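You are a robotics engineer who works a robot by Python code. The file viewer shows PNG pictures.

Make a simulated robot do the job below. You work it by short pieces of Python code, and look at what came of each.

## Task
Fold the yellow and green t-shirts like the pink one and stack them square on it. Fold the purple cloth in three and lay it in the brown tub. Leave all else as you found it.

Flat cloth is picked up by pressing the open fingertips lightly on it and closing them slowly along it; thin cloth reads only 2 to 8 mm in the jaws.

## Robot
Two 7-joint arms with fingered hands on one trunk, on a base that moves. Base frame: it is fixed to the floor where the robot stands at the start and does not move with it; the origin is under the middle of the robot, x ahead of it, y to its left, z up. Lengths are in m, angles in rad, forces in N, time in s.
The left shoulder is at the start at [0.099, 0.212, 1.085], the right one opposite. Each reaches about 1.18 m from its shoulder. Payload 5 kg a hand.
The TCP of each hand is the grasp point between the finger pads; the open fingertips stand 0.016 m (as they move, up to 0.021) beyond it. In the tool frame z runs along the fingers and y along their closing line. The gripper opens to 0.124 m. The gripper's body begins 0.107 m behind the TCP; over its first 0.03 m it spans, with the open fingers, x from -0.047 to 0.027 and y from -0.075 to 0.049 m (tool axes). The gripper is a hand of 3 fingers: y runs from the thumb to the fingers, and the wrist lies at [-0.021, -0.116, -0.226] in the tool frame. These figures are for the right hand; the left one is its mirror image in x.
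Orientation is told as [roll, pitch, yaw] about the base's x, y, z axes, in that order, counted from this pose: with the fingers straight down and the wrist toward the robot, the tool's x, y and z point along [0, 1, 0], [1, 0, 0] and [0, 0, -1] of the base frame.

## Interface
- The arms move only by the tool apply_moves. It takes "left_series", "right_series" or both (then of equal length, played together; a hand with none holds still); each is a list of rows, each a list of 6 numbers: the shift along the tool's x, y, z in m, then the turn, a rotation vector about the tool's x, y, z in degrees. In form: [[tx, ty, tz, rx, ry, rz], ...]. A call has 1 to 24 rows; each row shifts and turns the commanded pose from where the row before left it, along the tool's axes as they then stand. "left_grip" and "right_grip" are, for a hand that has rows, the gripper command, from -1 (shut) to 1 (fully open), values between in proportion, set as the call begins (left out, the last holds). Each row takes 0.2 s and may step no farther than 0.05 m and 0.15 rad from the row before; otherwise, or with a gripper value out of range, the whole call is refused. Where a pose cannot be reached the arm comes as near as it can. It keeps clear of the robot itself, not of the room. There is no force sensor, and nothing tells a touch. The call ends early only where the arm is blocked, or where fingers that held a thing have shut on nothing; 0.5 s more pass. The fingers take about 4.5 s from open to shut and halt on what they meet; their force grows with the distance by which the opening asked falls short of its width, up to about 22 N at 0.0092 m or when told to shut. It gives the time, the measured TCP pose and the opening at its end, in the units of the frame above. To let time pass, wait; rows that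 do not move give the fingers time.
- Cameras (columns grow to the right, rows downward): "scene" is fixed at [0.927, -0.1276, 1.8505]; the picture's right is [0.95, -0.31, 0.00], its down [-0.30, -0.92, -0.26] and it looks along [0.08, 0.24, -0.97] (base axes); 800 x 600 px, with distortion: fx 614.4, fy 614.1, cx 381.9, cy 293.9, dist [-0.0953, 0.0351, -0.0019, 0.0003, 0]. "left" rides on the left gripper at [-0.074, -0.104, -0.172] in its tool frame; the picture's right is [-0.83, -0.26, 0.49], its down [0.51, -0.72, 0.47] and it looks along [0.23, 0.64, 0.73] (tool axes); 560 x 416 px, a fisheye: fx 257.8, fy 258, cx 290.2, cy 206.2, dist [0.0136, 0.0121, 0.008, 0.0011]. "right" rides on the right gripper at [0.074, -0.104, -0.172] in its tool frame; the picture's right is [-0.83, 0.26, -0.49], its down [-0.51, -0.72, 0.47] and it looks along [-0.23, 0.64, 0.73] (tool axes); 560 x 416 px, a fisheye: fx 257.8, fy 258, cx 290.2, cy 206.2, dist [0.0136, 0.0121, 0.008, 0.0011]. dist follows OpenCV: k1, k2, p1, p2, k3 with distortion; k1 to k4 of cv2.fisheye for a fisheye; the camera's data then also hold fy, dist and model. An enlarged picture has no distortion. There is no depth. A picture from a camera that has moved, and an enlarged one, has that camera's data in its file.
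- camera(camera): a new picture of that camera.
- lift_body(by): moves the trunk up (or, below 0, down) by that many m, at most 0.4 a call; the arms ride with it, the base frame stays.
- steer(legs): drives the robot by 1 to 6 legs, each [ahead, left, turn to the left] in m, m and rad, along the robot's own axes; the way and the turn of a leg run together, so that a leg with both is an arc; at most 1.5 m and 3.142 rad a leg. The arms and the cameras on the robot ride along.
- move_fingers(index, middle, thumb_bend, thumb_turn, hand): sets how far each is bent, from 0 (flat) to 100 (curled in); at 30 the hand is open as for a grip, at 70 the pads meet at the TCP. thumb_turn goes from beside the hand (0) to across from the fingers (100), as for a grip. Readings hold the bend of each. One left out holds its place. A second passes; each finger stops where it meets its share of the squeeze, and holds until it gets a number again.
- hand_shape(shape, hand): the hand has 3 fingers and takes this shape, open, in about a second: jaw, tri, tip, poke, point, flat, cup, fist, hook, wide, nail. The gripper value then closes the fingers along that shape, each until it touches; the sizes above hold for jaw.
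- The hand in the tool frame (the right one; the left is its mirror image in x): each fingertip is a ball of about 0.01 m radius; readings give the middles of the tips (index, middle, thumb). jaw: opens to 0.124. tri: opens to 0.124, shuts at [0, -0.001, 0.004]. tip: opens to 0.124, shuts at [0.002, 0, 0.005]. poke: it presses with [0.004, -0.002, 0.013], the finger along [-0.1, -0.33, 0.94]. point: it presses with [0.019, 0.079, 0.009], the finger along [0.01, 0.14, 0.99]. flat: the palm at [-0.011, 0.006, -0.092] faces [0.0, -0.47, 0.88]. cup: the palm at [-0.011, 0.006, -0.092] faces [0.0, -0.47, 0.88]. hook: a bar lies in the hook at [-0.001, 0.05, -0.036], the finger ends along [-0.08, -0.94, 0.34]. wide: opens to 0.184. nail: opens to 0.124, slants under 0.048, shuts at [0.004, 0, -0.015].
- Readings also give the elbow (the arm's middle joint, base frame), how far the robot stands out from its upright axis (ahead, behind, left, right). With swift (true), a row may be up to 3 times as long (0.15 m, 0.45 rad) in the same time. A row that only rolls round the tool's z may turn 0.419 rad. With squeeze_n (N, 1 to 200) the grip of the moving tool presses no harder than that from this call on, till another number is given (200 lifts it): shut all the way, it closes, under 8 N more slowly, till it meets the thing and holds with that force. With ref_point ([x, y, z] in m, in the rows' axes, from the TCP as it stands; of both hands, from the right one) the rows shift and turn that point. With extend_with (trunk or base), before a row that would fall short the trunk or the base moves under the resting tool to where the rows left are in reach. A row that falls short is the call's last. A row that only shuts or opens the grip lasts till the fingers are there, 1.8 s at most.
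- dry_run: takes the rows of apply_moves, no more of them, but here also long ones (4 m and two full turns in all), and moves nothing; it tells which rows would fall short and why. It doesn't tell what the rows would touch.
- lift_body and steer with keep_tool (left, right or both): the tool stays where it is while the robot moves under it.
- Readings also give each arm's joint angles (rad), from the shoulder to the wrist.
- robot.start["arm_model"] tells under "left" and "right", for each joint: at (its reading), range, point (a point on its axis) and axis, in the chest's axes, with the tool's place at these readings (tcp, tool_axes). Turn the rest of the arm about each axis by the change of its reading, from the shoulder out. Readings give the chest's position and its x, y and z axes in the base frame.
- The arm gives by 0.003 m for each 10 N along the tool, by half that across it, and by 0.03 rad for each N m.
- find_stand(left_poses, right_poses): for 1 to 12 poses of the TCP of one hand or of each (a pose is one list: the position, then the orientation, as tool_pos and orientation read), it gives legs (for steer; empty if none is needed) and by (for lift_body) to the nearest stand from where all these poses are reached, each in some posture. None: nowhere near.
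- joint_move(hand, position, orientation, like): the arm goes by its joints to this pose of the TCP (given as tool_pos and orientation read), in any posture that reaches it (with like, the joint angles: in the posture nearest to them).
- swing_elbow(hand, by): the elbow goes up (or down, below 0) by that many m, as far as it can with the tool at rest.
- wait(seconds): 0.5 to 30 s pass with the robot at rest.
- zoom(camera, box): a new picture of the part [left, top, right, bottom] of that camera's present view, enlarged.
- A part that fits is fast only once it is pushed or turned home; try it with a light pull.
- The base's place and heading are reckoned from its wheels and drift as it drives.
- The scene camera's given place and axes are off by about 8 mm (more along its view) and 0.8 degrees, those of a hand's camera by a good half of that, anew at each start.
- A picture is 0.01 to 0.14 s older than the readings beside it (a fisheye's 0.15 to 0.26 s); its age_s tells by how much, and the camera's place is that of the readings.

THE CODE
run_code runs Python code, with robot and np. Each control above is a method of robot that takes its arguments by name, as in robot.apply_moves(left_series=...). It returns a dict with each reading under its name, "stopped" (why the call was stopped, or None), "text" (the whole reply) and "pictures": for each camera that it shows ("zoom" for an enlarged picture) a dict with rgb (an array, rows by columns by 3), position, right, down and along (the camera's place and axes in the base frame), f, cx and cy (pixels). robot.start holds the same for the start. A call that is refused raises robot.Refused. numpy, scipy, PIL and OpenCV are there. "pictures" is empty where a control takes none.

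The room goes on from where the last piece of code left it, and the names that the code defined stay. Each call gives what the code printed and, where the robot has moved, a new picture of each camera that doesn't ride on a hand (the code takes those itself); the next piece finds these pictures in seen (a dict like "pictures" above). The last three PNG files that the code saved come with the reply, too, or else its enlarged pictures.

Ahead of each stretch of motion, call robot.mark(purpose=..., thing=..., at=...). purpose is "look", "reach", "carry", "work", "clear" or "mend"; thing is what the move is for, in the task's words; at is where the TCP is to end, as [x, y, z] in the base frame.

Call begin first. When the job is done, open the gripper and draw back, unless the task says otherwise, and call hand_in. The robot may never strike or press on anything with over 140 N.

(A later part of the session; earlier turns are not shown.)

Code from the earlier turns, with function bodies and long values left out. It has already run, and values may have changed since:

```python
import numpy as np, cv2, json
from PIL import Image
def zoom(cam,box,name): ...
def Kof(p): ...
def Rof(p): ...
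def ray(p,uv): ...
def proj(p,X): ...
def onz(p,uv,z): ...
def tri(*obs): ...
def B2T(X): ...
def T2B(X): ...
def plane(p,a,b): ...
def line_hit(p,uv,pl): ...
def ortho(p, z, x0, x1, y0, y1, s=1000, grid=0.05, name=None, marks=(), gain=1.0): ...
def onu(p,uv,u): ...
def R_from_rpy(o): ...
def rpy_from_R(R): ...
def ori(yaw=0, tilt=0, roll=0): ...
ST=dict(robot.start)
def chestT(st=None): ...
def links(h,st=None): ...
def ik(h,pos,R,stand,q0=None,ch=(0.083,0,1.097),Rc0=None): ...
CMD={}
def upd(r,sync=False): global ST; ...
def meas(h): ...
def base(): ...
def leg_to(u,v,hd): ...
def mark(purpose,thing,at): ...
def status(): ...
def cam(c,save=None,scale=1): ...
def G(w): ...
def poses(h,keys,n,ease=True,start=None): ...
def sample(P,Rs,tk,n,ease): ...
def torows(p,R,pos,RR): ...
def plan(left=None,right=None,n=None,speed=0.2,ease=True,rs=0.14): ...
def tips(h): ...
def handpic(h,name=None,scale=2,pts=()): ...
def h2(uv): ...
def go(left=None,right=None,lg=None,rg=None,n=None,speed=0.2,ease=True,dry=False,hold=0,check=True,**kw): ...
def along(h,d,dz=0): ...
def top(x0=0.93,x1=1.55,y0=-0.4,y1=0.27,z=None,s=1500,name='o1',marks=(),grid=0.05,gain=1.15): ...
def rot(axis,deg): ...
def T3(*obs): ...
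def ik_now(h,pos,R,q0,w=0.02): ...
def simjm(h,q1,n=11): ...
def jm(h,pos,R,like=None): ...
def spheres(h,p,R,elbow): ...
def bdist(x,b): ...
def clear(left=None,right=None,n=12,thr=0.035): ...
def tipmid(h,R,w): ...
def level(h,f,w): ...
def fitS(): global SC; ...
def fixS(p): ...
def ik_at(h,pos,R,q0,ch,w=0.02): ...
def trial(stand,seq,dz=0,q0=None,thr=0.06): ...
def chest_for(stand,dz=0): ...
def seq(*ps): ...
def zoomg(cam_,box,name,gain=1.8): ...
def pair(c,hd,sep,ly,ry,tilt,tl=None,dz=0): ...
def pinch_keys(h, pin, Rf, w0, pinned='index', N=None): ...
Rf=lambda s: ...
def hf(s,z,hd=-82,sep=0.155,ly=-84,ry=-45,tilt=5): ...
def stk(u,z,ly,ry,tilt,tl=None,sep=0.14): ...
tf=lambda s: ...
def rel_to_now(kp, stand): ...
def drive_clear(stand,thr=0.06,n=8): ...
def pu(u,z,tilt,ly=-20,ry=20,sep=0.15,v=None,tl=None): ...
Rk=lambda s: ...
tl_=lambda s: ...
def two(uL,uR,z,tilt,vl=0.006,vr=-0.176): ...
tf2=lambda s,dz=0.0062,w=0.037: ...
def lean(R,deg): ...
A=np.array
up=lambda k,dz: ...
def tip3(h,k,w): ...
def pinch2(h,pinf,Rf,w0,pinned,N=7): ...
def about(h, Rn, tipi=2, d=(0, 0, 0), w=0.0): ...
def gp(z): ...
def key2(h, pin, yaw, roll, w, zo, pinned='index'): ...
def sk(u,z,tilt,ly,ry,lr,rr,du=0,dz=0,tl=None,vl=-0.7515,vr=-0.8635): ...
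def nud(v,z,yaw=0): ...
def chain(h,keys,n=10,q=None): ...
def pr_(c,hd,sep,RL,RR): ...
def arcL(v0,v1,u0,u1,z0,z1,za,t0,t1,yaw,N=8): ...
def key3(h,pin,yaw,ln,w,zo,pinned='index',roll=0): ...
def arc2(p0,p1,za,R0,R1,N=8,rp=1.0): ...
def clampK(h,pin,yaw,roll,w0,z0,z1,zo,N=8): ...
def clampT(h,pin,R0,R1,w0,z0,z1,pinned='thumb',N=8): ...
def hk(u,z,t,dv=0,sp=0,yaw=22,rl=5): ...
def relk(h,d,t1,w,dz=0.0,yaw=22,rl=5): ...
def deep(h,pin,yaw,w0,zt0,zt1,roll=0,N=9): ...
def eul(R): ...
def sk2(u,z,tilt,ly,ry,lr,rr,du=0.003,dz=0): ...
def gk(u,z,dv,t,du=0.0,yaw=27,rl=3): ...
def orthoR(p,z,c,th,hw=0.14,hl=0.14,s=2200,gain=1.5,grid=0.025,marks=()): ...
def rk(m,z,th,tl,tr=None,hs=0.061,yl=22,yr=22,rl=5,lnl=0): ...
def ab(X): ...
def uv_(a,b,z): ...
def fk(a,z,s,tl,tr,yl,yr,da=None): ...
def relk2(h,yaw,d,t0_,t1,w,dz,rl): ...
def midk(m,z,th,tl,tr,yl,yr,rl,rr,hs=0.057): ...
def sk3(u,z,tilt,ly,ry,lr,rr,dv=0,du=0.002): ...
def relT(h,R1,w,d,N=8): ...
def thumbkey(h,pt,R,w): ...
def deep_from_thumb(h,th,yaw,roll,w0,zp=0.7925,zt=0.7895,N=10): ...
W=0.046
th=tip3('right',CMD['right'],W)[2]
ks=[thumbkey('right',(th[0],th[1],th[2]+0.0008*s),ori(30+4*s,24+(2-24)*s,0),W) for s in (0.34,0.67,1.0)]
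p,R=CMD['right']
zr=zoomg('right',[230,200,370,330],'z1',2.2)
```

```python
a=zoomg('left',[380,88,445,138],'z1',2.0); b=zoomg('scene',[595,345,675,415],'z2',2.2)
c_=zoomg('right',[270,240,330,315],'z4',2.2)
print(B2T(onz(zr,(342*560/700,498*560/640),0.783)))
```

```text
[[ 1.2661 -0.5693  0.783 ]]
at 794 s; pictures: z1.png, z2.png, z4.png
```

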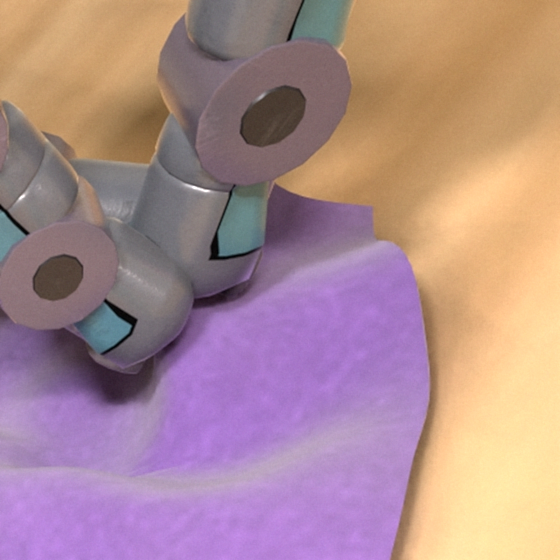

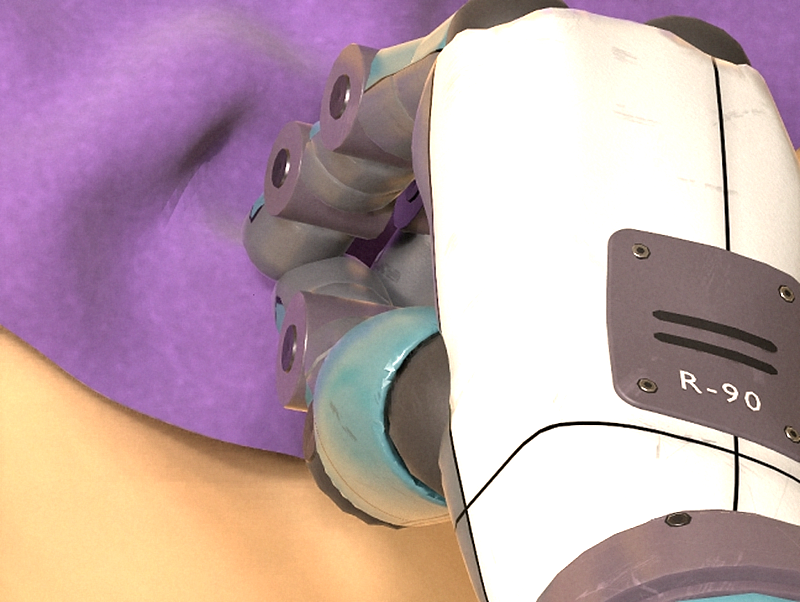

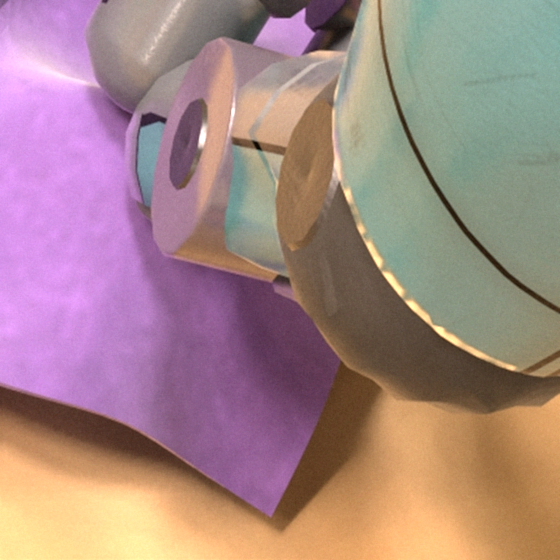

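```python
kl=[(A([1.225,-0.283,0.842]),ori(-30,12,2))]; kr=[(A([1.232,-0.527,0.840]),ori(32,10,0))]
clear(kl,kr); mark('carry','purple cloth',kr[-1][0])
go(kl,kr,speed=0.06)
status(); print(tips('right').round(4))
pl=handpic('left'); pr=handpic('right')
```

```text
left end q [ 1.69  0.53 -1.9   1.71  0.35 -0.87  1.47] elbow [1.02 0.21 1.22]
right end q [ 0.95  0.65 -0.58  1.39  1.22 -0.94 -0.55] elbow [ 0.67 -0.65  1.02]
clear N 12 {}
t 796.0 base [  0.478  -0.112 -11.918] chest [ 0.5027 -0.1196  1.3266]
left tcp [ 1.2257 -0.2828  0.8421] err [0.0007 0.0002 0.0001] rot err [ 0.001 -0.002 -0.002] w 0.0 elbow [1.02 0.21 1.22] q [ 1.69  0.53 -1.9   1.71  0.35 -0.87  1.47] bend [71.0, 71.0, 70.0, 100.0]
right tcp [ 1.2321 -0.5267  0.8397] err [ 0.0001  0.0003 -0.0003] rot err [-0.004  0.002  0.002] w 0.0002 elbow [ 0.67 -0.65  1.02] q [ 0.96  0.66 -0.6   1.39  1.23 -0.94 -0.55] bend [71.0, 71.0, 71.0, 100.0]
[[ 1.2331 -0.5136  0.8372]
 [ 1.2454 -0.5369  0.8378]
 [ 1.2286 -0.5286  0.8378]]
at 796 s; pictures: scene, left.png, right.png
```

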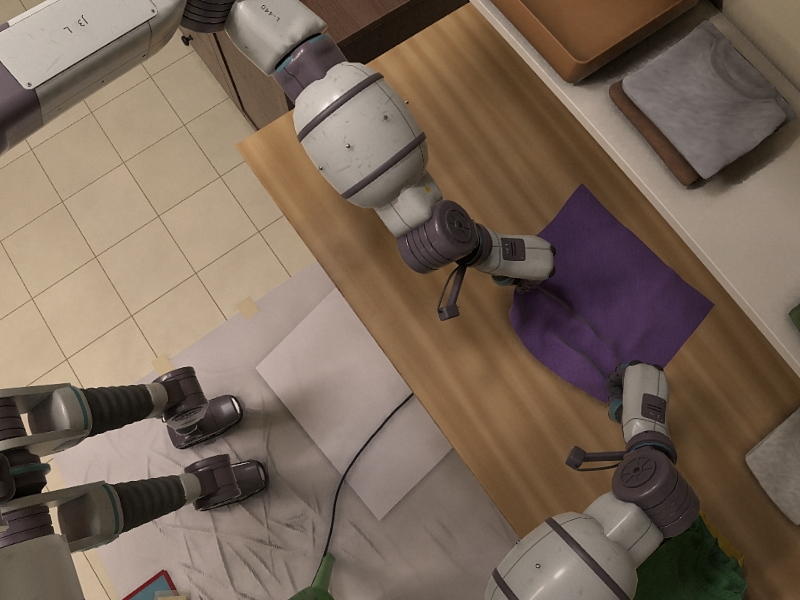

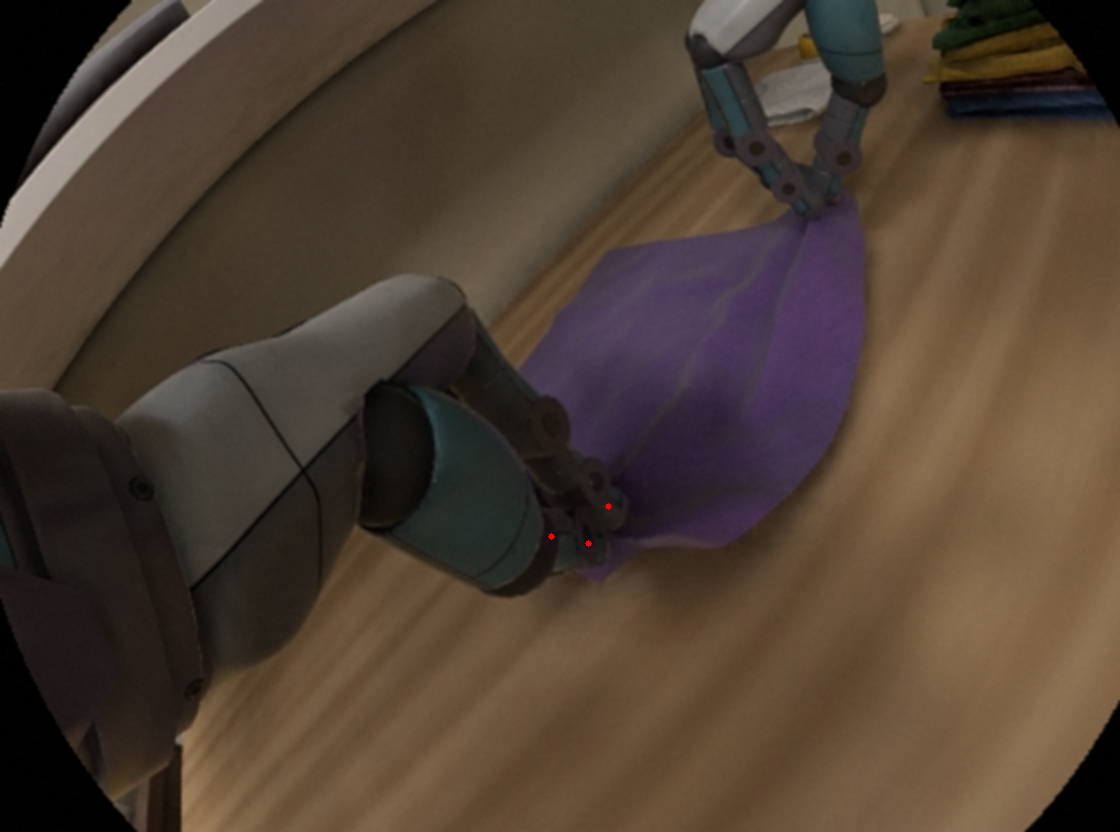

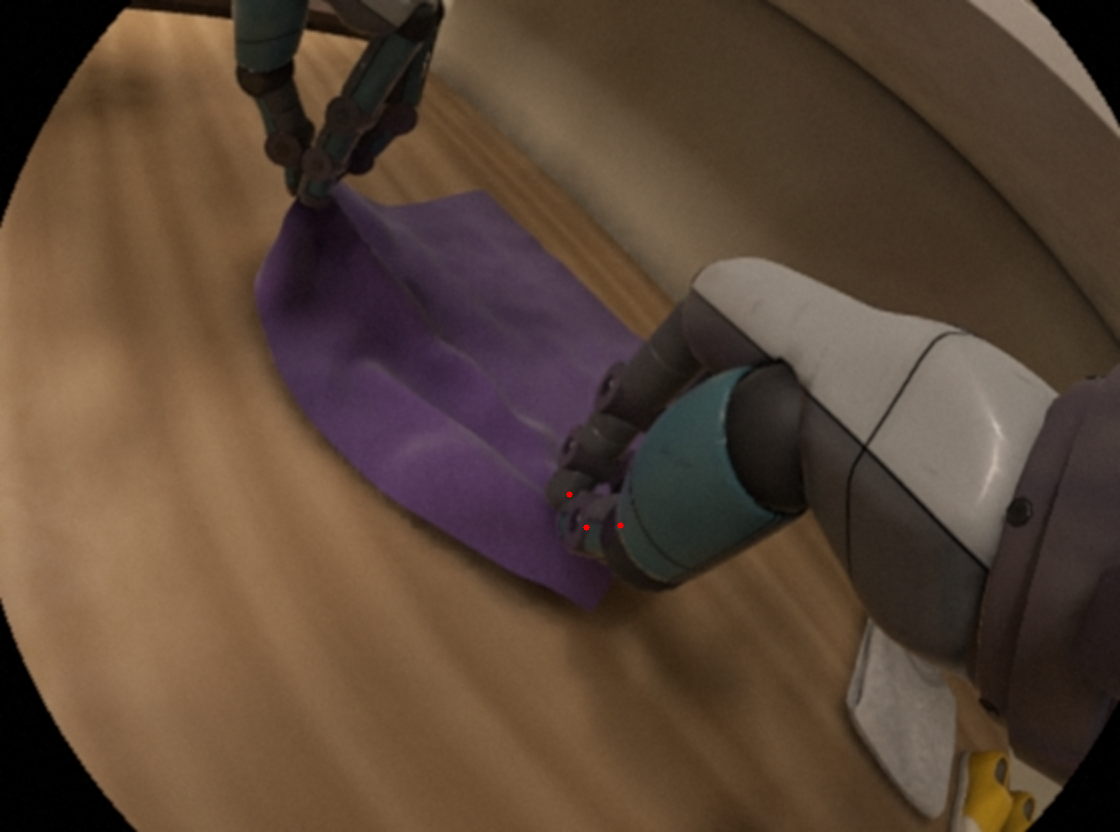

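```python
ps=top(1.13,1.56,-0.62,-0.15,z=0.782,s=2000,gain=1.6)
zl=zoomg('left',[240,210,400,330],'z1',2.2); zr=zoomg('right',[200,210,360,330],'z2',2.2)
a=zoomg('right',[110,60,220,170],'z3',2.6); b=zoomg('left',[360,60,470,170],'z4',2.0)
ims=[np.array(Image.open(n+'.png').resize((560,560))) for n in('z1','z2','z3','z4')]
Image.fromarray(np.vstack([np.hstack(ims[:2]),np.hstack(ims[2:])])).save('z3.png'); Image.open('o1.png').save('o1.png')
print(zl['rgb'].shape,tips('left').round(4))
print(robot.start['arm_model']['right'])
```

```text
(560, 560, 3) [[ 1.2179 -0.2948  0.8388]
 [ 1.2353 -0.2701  0.8375]
 [ 1.2171 -0.2778  0.8354]]
{'at': [1.72124, 0.95417, -0.75555, 2.141, -2.15025, 1.69489, -2.24729], 'range': [[-1.15192, 2.96706], [-0.40143, 2.56563], [-2.56563, 2.56563], [0.03491, 2.51327], [-2.86234, 2.86234], [-2.00713, 2.00713], [-3.00197, 3.00197]], 'point': [[0.02, -0.128, 0.0], [0.02, -0.2117, 0.0], [0.1021, -0.3288, 0.0124], [0.3094, -0.5878, 0.0703], [0.3445, -0.4954, 0.1775], [0.3641, -0.2629, 0.3666], [0.4167, -0.2631, 0.3505]], 'axis': [[0.0, -1.0, 0.0], [0.1499, 0.0, -0.9887], [0.5717, -0.8159, 0.0867], [-0.6899, -0.4209, 0.5889], [0.0651, 0.7742, 0.6296], [-0.2255, 0.6261, -0.7465], [0.9565, -0.0032, -0.2916]], 'slides': [False, False, False, False, False, False, False], 'tcp': [0.5905, -0.2424, 0.2523], 'tool_axes': [[0.003, 1.0, -0.0009], [0.8085, -0.0019, 0.5885], [0.5884, -0.0026, -0.8085]]}
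at 796 s; pictures: z4.png, z3.png, o1.png
```

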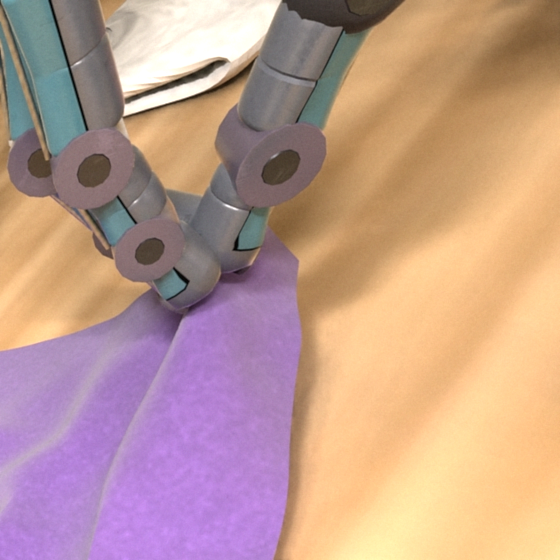

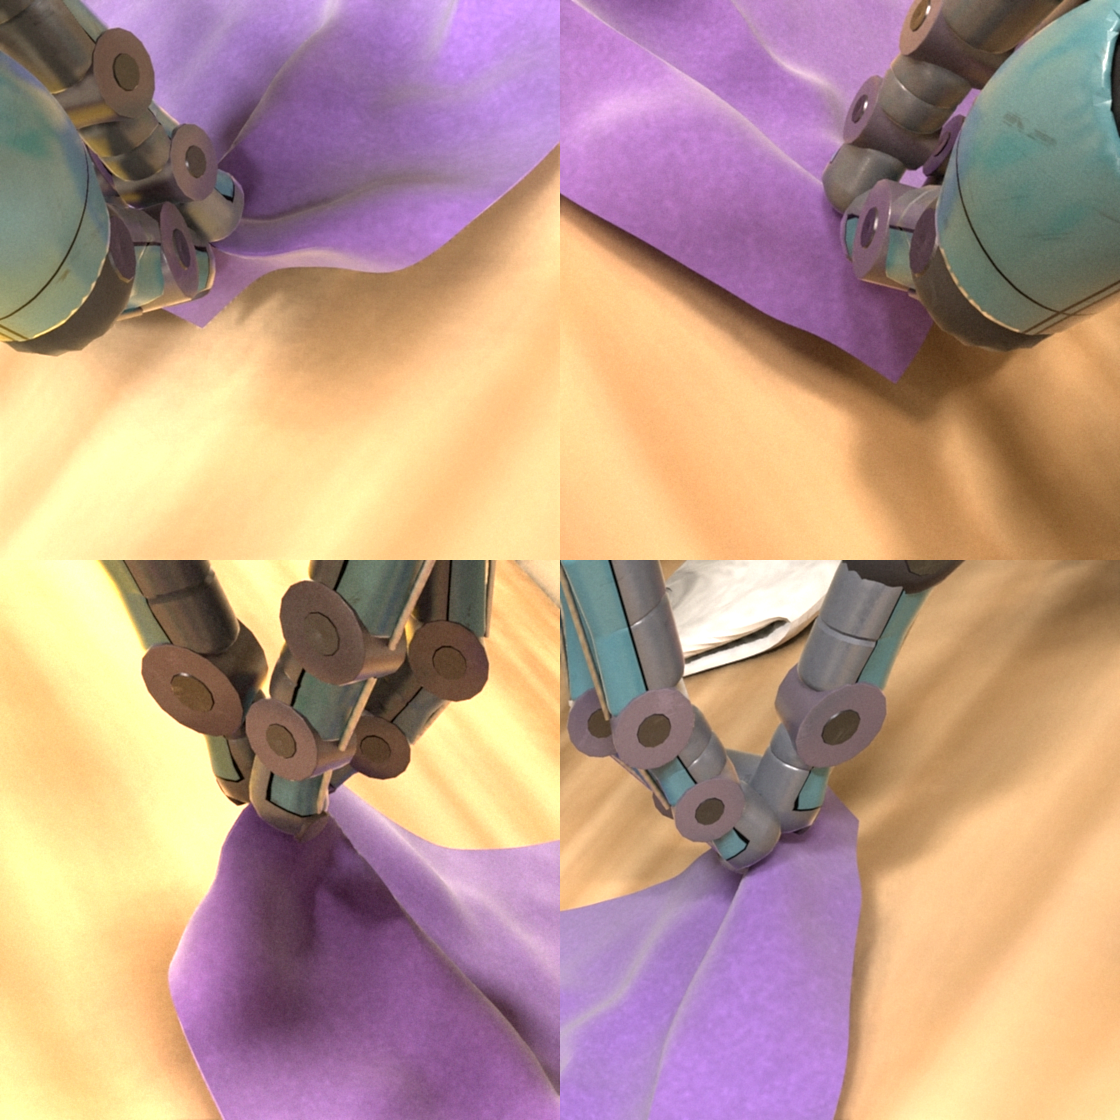

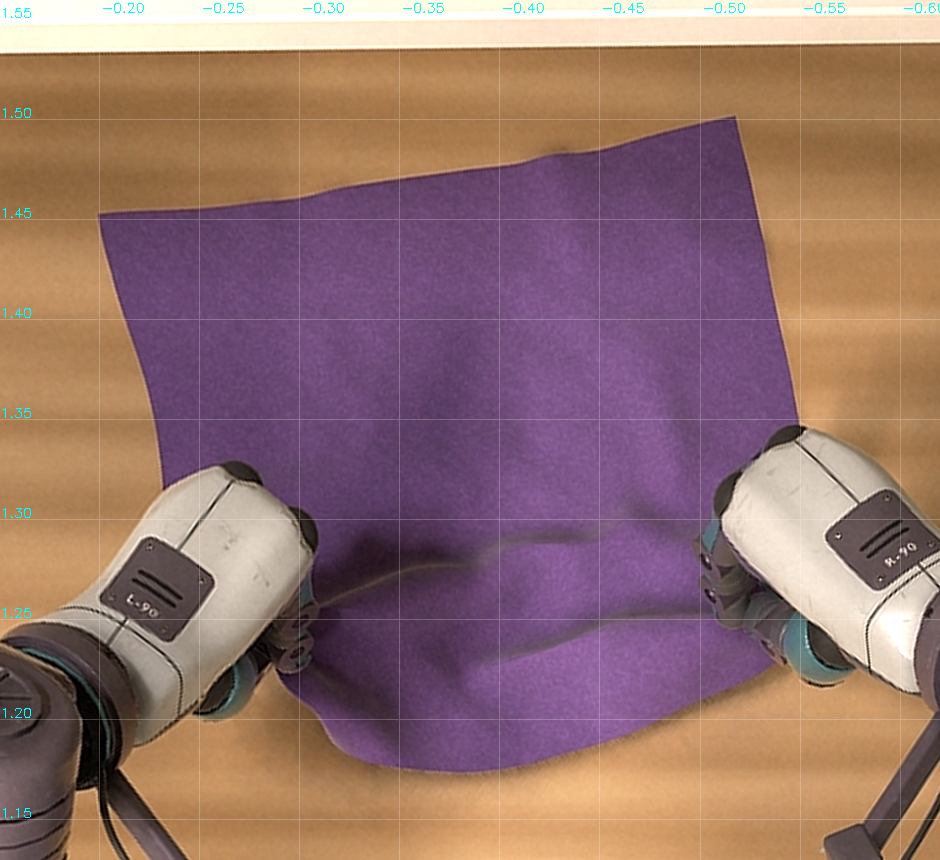

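```python
def pair(u,vc,z,hs,yaw,tilt,ln=0,dzl=0,dul=0):
    return ((A([u+dul,vc+hs,z+dzl]),lean(ori(-yaw,tilt),ln)),(A([u,vc-hs,z]),lean(ori(yaw,tilt),ln)))
def seqY(vc):
    return [pair(1.03,vc,1.10,0.125,22,25),pair(1.15,vc,0.98,0.125,22,15),pair(1.28,vc,0.86,0.125,22,10),pair(1.19,vc,0.805,0.125,22,15),
        pair(1.10,vc,0.83,0.125,48,6),pair(1.065,vc,0.795,0.125,70,4),pair(1.15,vc,0.88,0.125,70,4,-12),pair(1.23,vc,0.82,0.125,70,4,-25),pair(1.2,vc,0.85,0.125,40,4,-5),pair(1.18,vc,0.795,0.125,15,5)]
for st,vc in[((0.42,0.0,0),-0.01),((0.47,0.0,0),-0.01)]:
    trial(st,seqY(vc))
```

```text
stand (0.42, 0.0, 0) 0
0  | l e0.000 q2 1.11 q4 2.42 q6 -0.94 elb [0.71 0.62 1.32] {} | r e0.000 q2 0.51 q4 2.42 q6 -1.42 elb [ 0.63 -0.44  0.93] {'chair': (0.055, 'elbow')} (0.194, 'cam', 'cam')
1  | l e0.000 q2 0.90 q4 2.00 q6 -0.75 elb [0.79 0.56 1.3 ] {} | r e0.000 q2 0.45 q4 2.01 q6 -1.29 elb [ 0.67 -0.41  0.94] {} (0.177, 'cam', 'cam')
2  | l e0.000 q2 0.64 q4 1.48 q6 -0.48 elb [0.86 0.47 1.26] {} | r e0.000 q2 0.33 q4 1.48 q6 -1.07 elb [ 0.74 -0.36  0.95] {} (0.168, 'cam', 'cam')
3  | l e0.000 q2 0.78 q4 1.70 q6 -0.59 elb [0.8  0.52 1.18] {} | r e0.000 q2 0.38 q4 1.70 q6 -0.94 elb [ 0.64 -0.38  0.9 ] {'chair': (0.051, 'elbow')} (0.177, 'cam', 'cam')
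4  | l e0.001 q2 0.72 q4 1.81 q6 -0.20 elb [0.84 0.51 1.34] {} | r e0.000 q2 0.55 q4 1.81 q6 -1.15 elb [ 0.64 -0.45  0.94] {} (0.159, 'knuckle', 'knuckle')
5  | l e0.001 q2 0.63 q4 1.72 q6 0.12 elb [0.86 0.47 1.35] {} | r e0.000 q2 0.57 q4 1.72 q6 -1.23 elb [ 0.65 -0.46  0.95] {} (0.14, 'knuckle', 'knuckle')
6  | l e0.000 q2 0.50 q4 1.43 q6 0.56 elb [0.89 0.42 1.39] {} | r e0.000 q2 0.47 q4 1.43 q6 -1.50 elb [ 0.76 -0.41  1.  ] {} (0.14, 'knuckle', 'knuckle')
7  | l e0.001 q2 0.26 q4 0.73 q6 1.07 elb [0.93 0.31 1.26] {'shelf': (0.016, 'wrist'), 'tub': (0.036, 'wrist')} | r e0.000 q2 0.26 q4 0.73 q6 -1.56 elb [ 0.86 -0.32  1.07] {'shelf': (0.016, 'wrist'), 'shelfstack': (0.051, 'wrist')} (0.14, 'knuckle', 'knuckle')
8  | l e0.072 q2 0.49 q4 1.51 q6 0.12 elb [0.89 0.42 1.38] {} | r e0.000 q2 0.37 q4 1.54 q6 -1.31 elb [ 0.73 -0.37  0.95] {} (0.161, 'knuckle', 'knuckle')
9  | l e0.001 q2 0.47 q4 1.68 q6 -0.55 elb [0.9  0.41 1.35] {} | r e0.000 q2 0.27 q4 1.68 q6 -1.18 elb [ 0.65 -0.33  0.89] {} (0.124, 'cam', 'cam')
stand (0.47, 0.0, 0) 0
0  | l e0.239 q2 1.16 q4 2.46 q6 -0.93 elb [0.73 0.63 1.3 ] {} | r e0.242 q2 0.59 q4 2.46 q6 -1.43 elb [ 0.67 -0.47  0.95] {} (0.194, 'cam', 'cam')
1  | l e0.000 q2 0.97 q4 2.13 q6 -0.85 elb [0.81 0.59 1.26] {} | r e0.000 q2 0.51 q4 2.13 q6 -1.31 elb [ 0.69 -0.44  0.94] {} (0.177, 'cam', 'cam')
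2  | l e0.000 q2 0.74 q4 1.63 q6 -0.61 elb [0.88 0.51 1.23] {} | r e0.000 q2 0.40 q4 1.64 q6 -1.10 elb [ 0.76 -0.39  0.94] {} (0.168, 'cam', 'cam')
3  | l e0.000 q2 0.84 q4 1.83 q6 -0.67 elb [0.82 0.54 1.16] {} | r e0.000 q2 0.44 q4 1.83 q6 -0.95 elb [ 0.65 -0.41  0.9 ] {'chair': (0.037, 'elbow')} (0.177, 'cam', 'cam')
4  | l e0.001 q2 0.85 q4 1.94 q6 -0.34 elb [0.85 0.55 1.3 ] {} | r e0.000 q2 0.63 q4 1.94 q6 -1.11 elb [ 0.66 -0.48  0.95] {} (0.159, 'knuckle', 'knuckle')
5  | l e0.002 q2 0.88 q4 1.85 q6 -0.33 elb [0.84 0.56 1.25] {} | r e0.000 q2 0.66 q4 1.85 q6 -1.17 elb [ 0.66 -0.49  0.96] {} (0.14, 'knuckle', 'knuckle')
6  | l e0.000 q2 0.80 q4 1.60 q6 -0.74 elb [0.87 0.53 1.25] {} | r e0.000 q2 0.55 q4 1.60 q6 -1.46 elb [ 0.78 -0.45  1.  ] {} (0.14, 'knuckle', 'knuckle')
7  | l e0.000 q2 0.52 q4 1.02 q6 -1.07 elb [0.93 0.42 1.19] {'shelf': (0.016, 'wrist'), 'tub': (0.036, 'wrist')} | r e0.000 q2 0.36 q4 1.02 q6 -1.56 elb [ 0.87 -0.36  1.03] {'shelf': (0.016, 'wrist'), 'shelfstack': (0.051, 'wrist')} (0.14, 'knuckle', 'knuckle')
8  | l e0.001 q2 0.81 q4 1.69 q6 -0.74 elb [0.83 0.53 1.17] {} | r e0.000 q2 0.45 q4 1.69 q6 -1.30 elb [ 0.74 -0.41  0.95] {} (0.161, 'knuckle', 'knuckle')
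9  | l e0.000 q2 0.77 q4 1.81 q6 -0.95 elb [0.79 0.52 1.08] {} | r e0.000 q2 0.33 q4 1.82 q6 -1.20 elb [ 0.66 -0.36  0.89] {} (0.124, 'cam', 'cam')
at 796 s; pictures: none, as the robot has not moved
```

```python
def seqY(vc,uf=1.01):
    return [pair(uf,vc,1.10,0.125,22,16),pair(uf+0.12,vc,0.98,0.125,22,14),pair(uf+0.24,vc,0.86,0.125,22,10),pair(uf+0.16,vc,0.805,0.125,22,15),
        pair(uf+0.07,vc,0.83,0.125,48,6),pair(uf+0.025,vc,0.795,0.125,70,4),pair(uf+0.1,vc,0.88,0.125,70,4,-10),pair(uf+0.18,vc,0.82,0.125,70,4,-20),pair(uf+0.16,vc,0.85,0.125,40,4,-5),pair(uf+0.14,vc,0.795,0.125,15,5)]
SY=(0.39,0.03,0)
qr=np.array(ST['right_joint angles'])
trial(SY,seqY(0.02),q0={'left':qr,'right':qr})
hang=pair(1.01,0.02,1.105,0.125,22,16,dzl=-0.012)
hn=rel_to_now(hang,SY); print([ (p.round(3),eul(R)) for p,R in hn])
kl=[(A([1.165,-0.235,0.90]),ori(-30,13,1)),(A([1.125,-0.165,1.0]),ori(-32,15)),hn[0]]
kr=[(A([1.152,-0.483,0.905]),ori(24,12,0)),(A([1.09,-0.412,1.01]),ori(15,15)),hn[1]]
clear(kl,kr); print(go(kl,kr,dry=True))
```

```text
stand (0.39, 0.03, 0) 0
0  | l e0.000 q2 0.58 q4 2.34 q6 -1.55 elb [0.66 0.49 0.98] {} | r e0.000 q2 0.61 q4 2.35 q6 -1.53 elb [ 0.66 -0.45  0.99] {} (0.179, 'cam', 'cam')
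1  | l e0.000 q2 0.51 q4 1.97 q6 -1.26 elb [0.67 0.46 0.96] {} | r e0.000 q2 0.54 q4 1.97 q6 -1.25 elb [ 0.66 -0.42  0.97] {} (0.176, 'cam', 'cam')
2  | l e0.000 q2 0.38 q4 1.48 q6 -1.03 elb [0.72 0.4  0.97] {} | r e0.000 q2 0.40 q4 1.48 q6 -1.02 elb [ 0.72 -0.35  0.97] {} (0.168, 'cam', 'cam')
3  | l e0.000 q2 0.43 q4 1.67 q6 -0.90 elb [0.63 0.43 0.92] {} | r e0.000 q2 0.46 q4 1.67 q6 -0.89 elb [ 0.63 -0.38  0.93] {} (0.177, 'cam', 'cam')
4  | l e0.000 q2 0.60 q4 1.79 q6 -1.08 elb [0.63 0.49 0.96] {} | r e0.000 q2 0.62 q4 1.79 q6 -1.07 elb [ 0.63 -0.45  0.97] {} (0.159, 'knuckle', 'knuckle')
5  | l e0.000 q2 0.62 q4 1.72 q6 -1.15 elb [0.63 0.5  0.97] {} | r e0.000 q2 0.64 q4 1.72 q6 -1.15 elb [ 0.63 -0.45  0.97] {} (0.14, 'knuckle', 'knuckle')
6  | l e0.000 q2 0.52 q4 1.49 q6 -1.40 elb [0.73 0.46 1.01] {} | r e0.000 q2 0.54 q4 1.49 q6 -1.41 elb [ 0.73 -0.41  1.02] {} (0.14, 'knuckle', 'knuckle')
7  | l e0.000 q2 0.32 q4 0.91 q6 -1.47 elb [0.81 0.37 1.05] {'shelf': (0.058, 'wrist')} | r e0.000 q2 0.34 q4 0.92 q6 -1.48 elb [ 0.81 -0.32  1.05] {'shelf': (0.055, 'wrist')} (0.14, 'knuckle', 'knuckle')
8  | l e0.000 q2 0.43 q4 1.53 q6 -1.24 elb [0.71 0.42 0.97] {} | r e0.000 q2 0.45 q4 1.54 q6 -1.24 elb [ 0.71 -0.38  0.97] {} (0.161, 'knuckle', 'knuckle')
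9  | l e0.000 q2 0.33 q4 1.68 q6 -1.16 elb [0.63 0.38 0.91] {} | r e0.000 q2 0.35 q4 1.68 q6 -1.15 elb [ 0.63 -0.33  0.91] {} (0.124, 'cam', 'cam')
[(array([ 1.109, -0.127,  1.093]), (np.float64(-33.9), np.float64(16.0), np.float64(0.0))), (array([ 1.057, -0.372,  1.105]), (np.float64(10.1), np.float64(16.0), np.float64(-0.0)))]
left end q [ 2.05  1.05 -1.86  2.34  0.64 -0.94  1.27] elbow [0.91 0.42 1.35]
right end q [ 0.89  0.71 -0.44  2.35  0.66 -1.47  0.53] elbow [ 0.64 -0.67  1.02]
clear N 12 {}
N 10 ['every row is in reach']
True
at 796 s; pictures: scene
```

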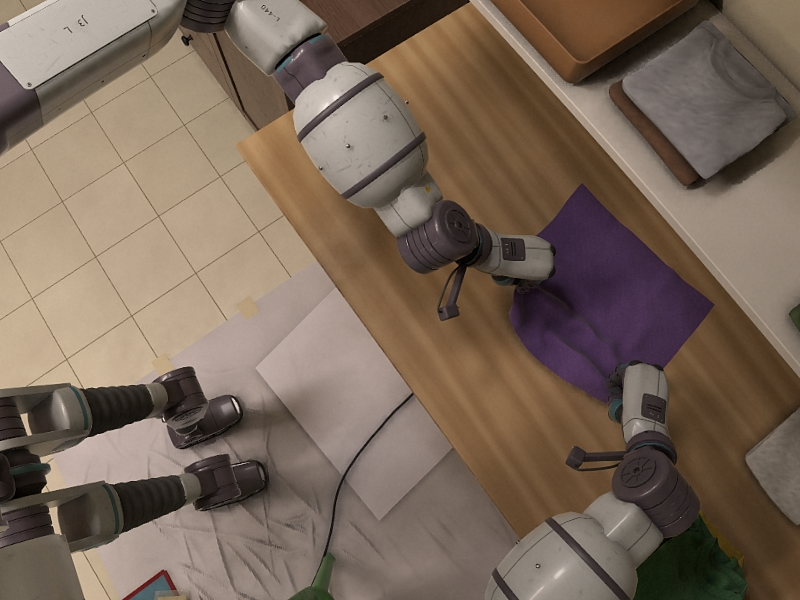

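```python
mark('carry','purple cloth',hn[1][0])
go(kl[:2],kr[:2],speed=0.10)
status()
pl=handpic('left'); pr=handpic('right')
```

```text
t 799.1 base [  0.478  -0.112 -11.918] chest [ 0.5026 -0.1193  1.3262]
left tcp [ 1.1249 -0.1643  1.0007] err [-0.0001  0.0007  0.0007] rot err [-0.001  0.003  0.002] w 0.0 elbow [0.95 0.37 1.3 ] q [ 1.88  0.92 -1.89  2.24  0.43 -0.97  1.42] bend [71.0, 71.0, 70.0, 100.0]
right tcp [ 1.0889 -0.4125  1.0101] err [-0.0011 -0.0005  0.0001] rot err [0.001 0.002 0.001] w 0.0002 elbow [ 0.59 -0.69  1.02] q [ 0.76  0.79 -0.46  2.18  0.72 -1.18  0.35] bend [71.0, 71.0, 71.0, 100.0]
at 800 s; pictures: scene, left.png, right.png
```

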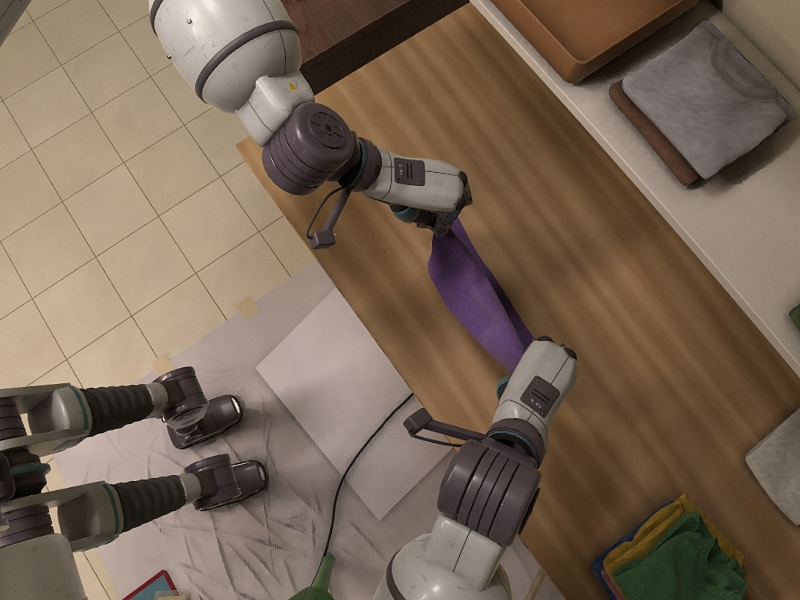

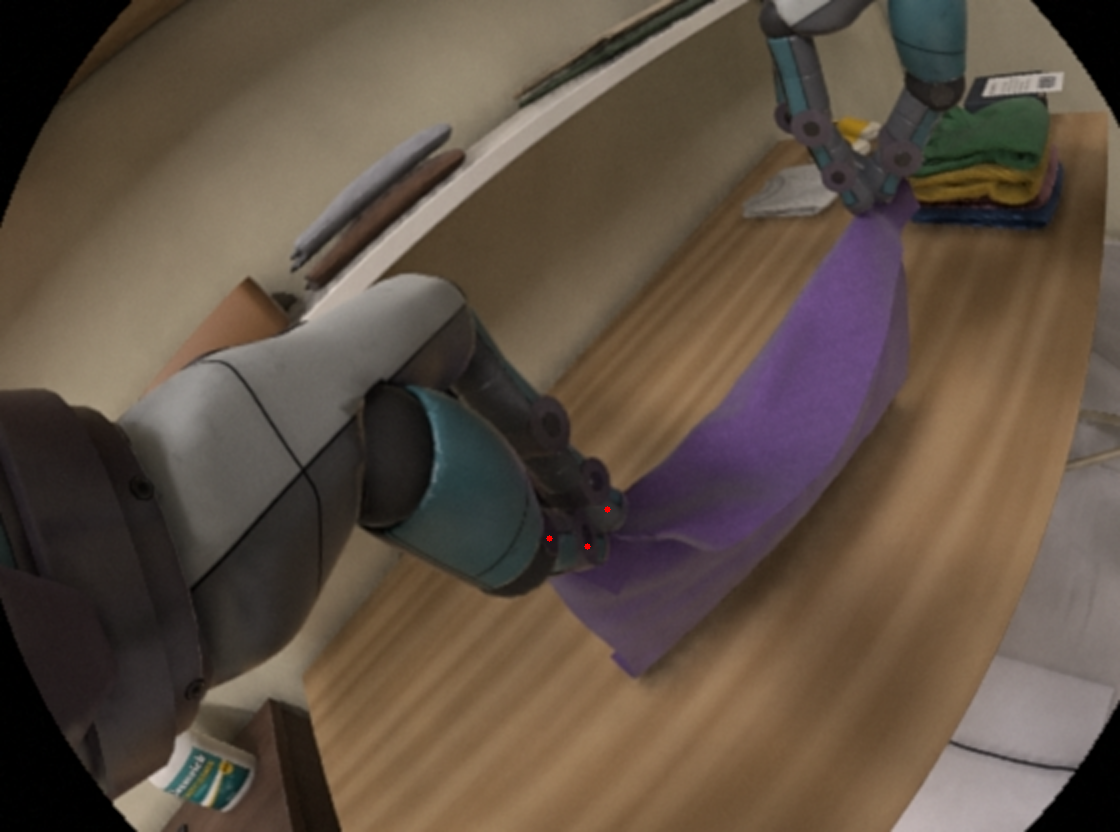

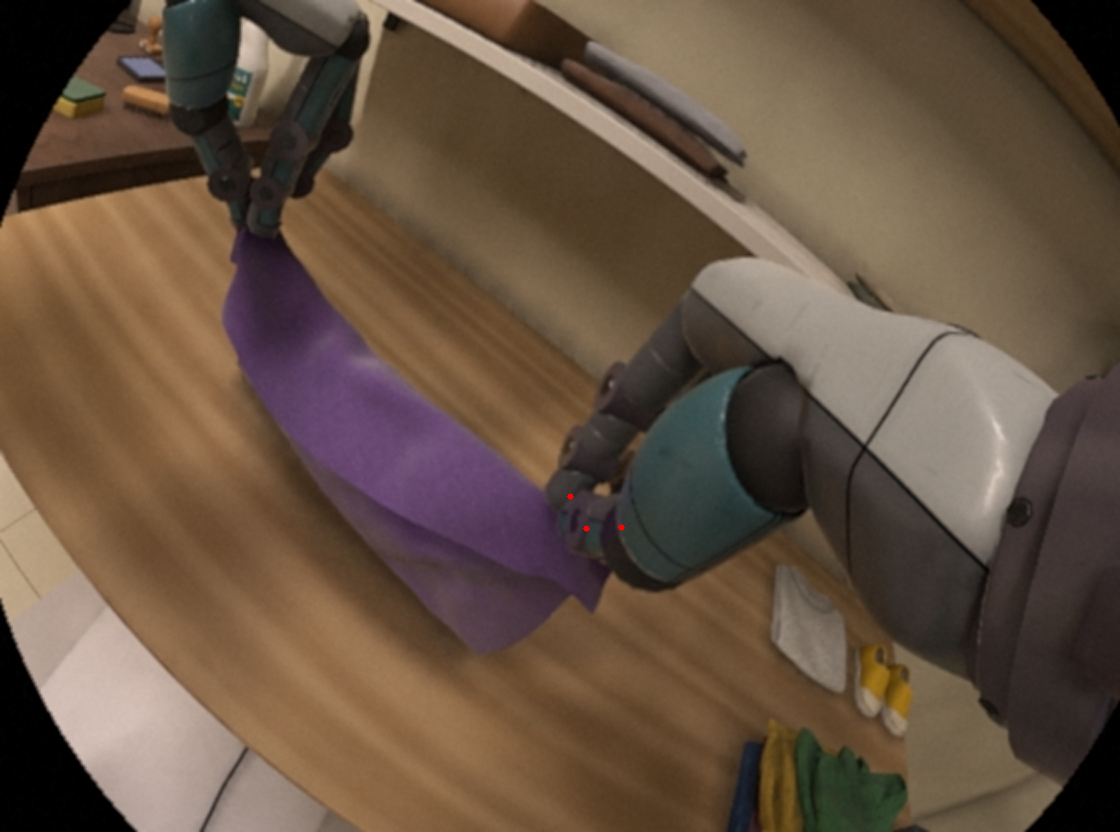

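```python
go([hn[0]],[hn[1]],speed=0.12)
res=drive_clear(SY)
status(); pl=handpic('left'); pr=handpic('right')
```

```text
drive [-0.103  0.132  0.208] {}
t 801.4 base [  0.478  -0.112 -11.918] chest [ 0.5027 -0.1193  1.326 ]
left tcp [ 1.1087 -0.1271  1.0935] err [0.0001 0.     0.0005] rot err [-0.001  0.001 -0.001] w 0.0 elbow [0.91 0.42 1.35] q [ 2.06  1.05 -1.87  2.34  0.64 -0.94  1.27] bend [71.0, 71.0, 70.0, 100.0]
right tcp [ 1.0559 -0.3713  1.1052] err [-0.0011  0.0004  0.0002] rot err [0.004 0.002 0.002] w 0.0002 elbow [ 0.64 -0.68  1.03] q [ 0.9   0.73 -0.45  2.35  0.67 -1.46  0.55] bend [71.0, 71.0, 71.0, 100.0]
at 802 s; pictures: scene, left.png, right.png
```

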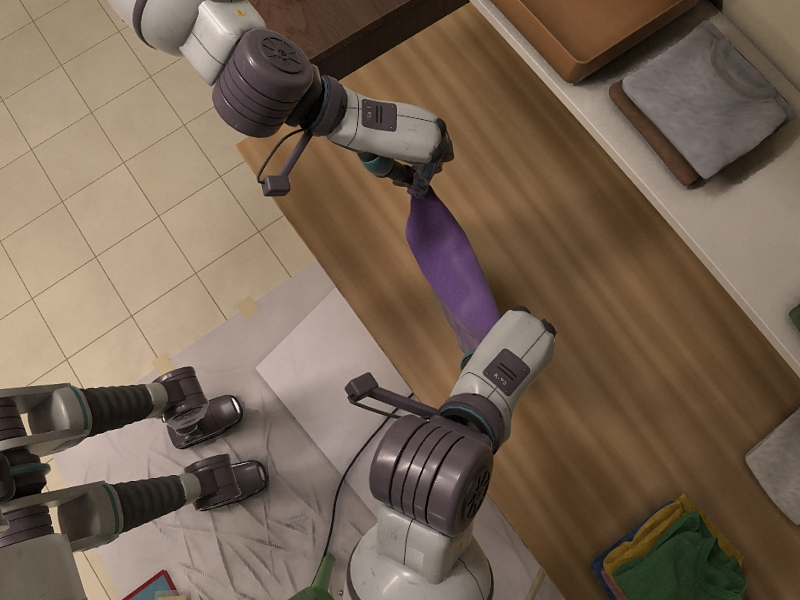

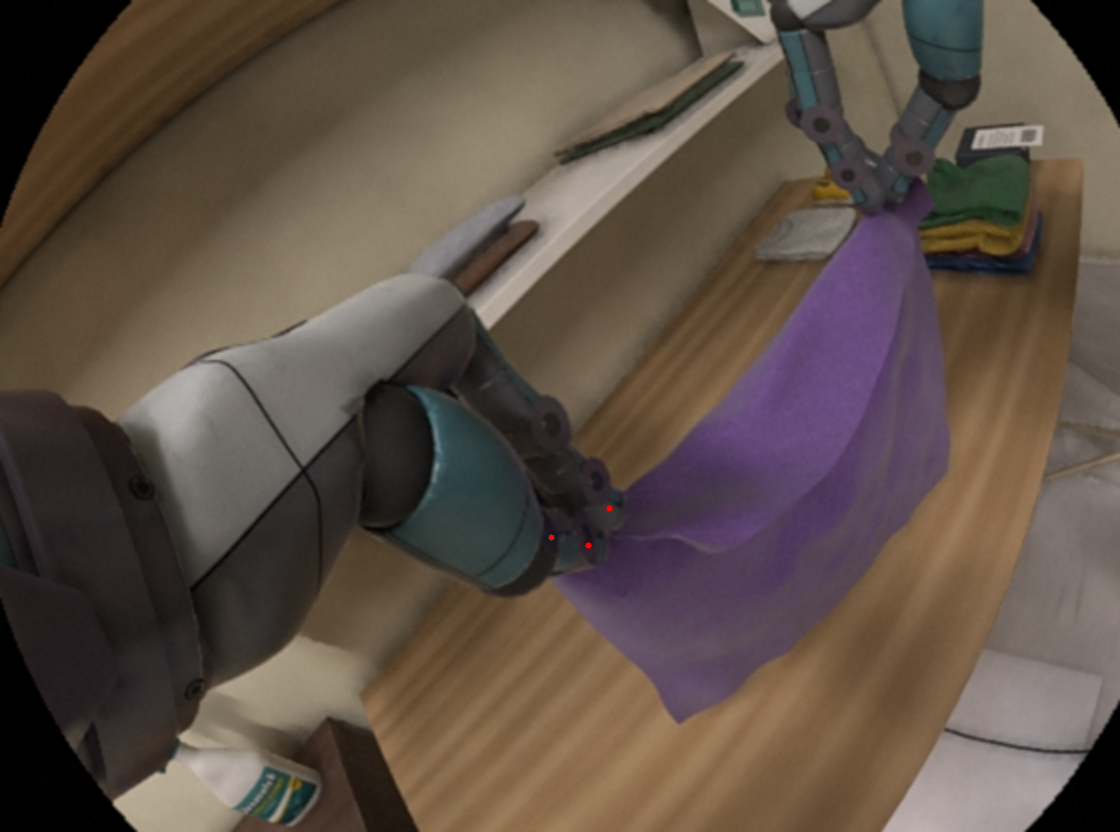

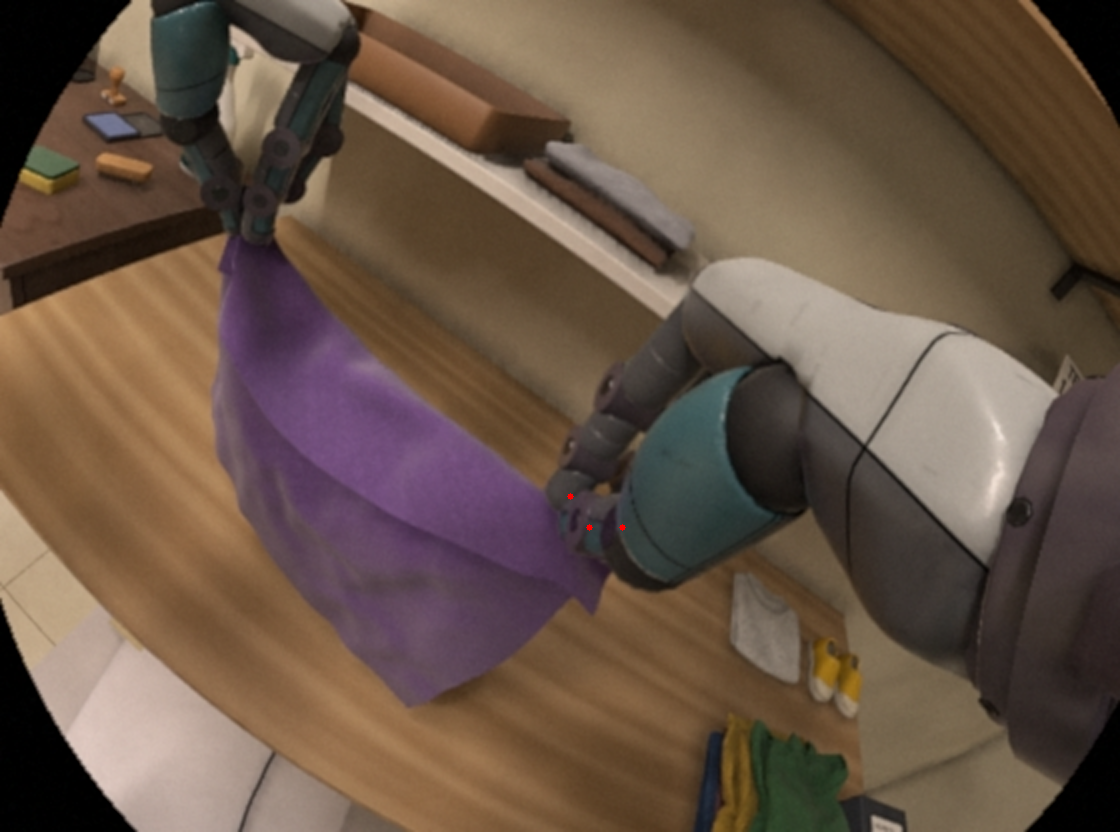

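```python
mark('carry','purple cloth',hang[1][0])
upd(robot.steer(legs=[leg_to(*SY)]),True)
status(); print(eul(CMD['left'][1]),eul(CMD['right'][1]))
pl=handpic('left'); pr=handpic('right')
```

```text
t 804.6 base [0.387 0.033 0.458] chest [0.4113 0.0303 1.3261]
left tcp [1.0059 0.1492 1.0936] err [0. 0. 0.] rot err [0. 0. 0.] w 0.0 elbow [0.69 0.64 1.35] q [ 2.06  1.05 -1.87  2.34  0.64 -0.94  1.27] bend [71.0, 71.0, 70.0, 100.0]
right tcp [ 1.0051 -0.1006  1.1053] err [0. 0. 0.] rot err [0. 0. 0.] w 0.0002 elbow [ 0.66 -0.49  1.03] q [ 0.9   0.73 -0.46  2.35  0.67 -1.46  0.55] bend [71.0, 71.0, 71.0, 100.0]
(np.float64(-21.9), np.float64(16.0), np.float64(-0.1)) (np.float64(22.2), np.float64(15.9), np.float64(0.2))
at 805 s; pictures: scene, left.png, right.png
```

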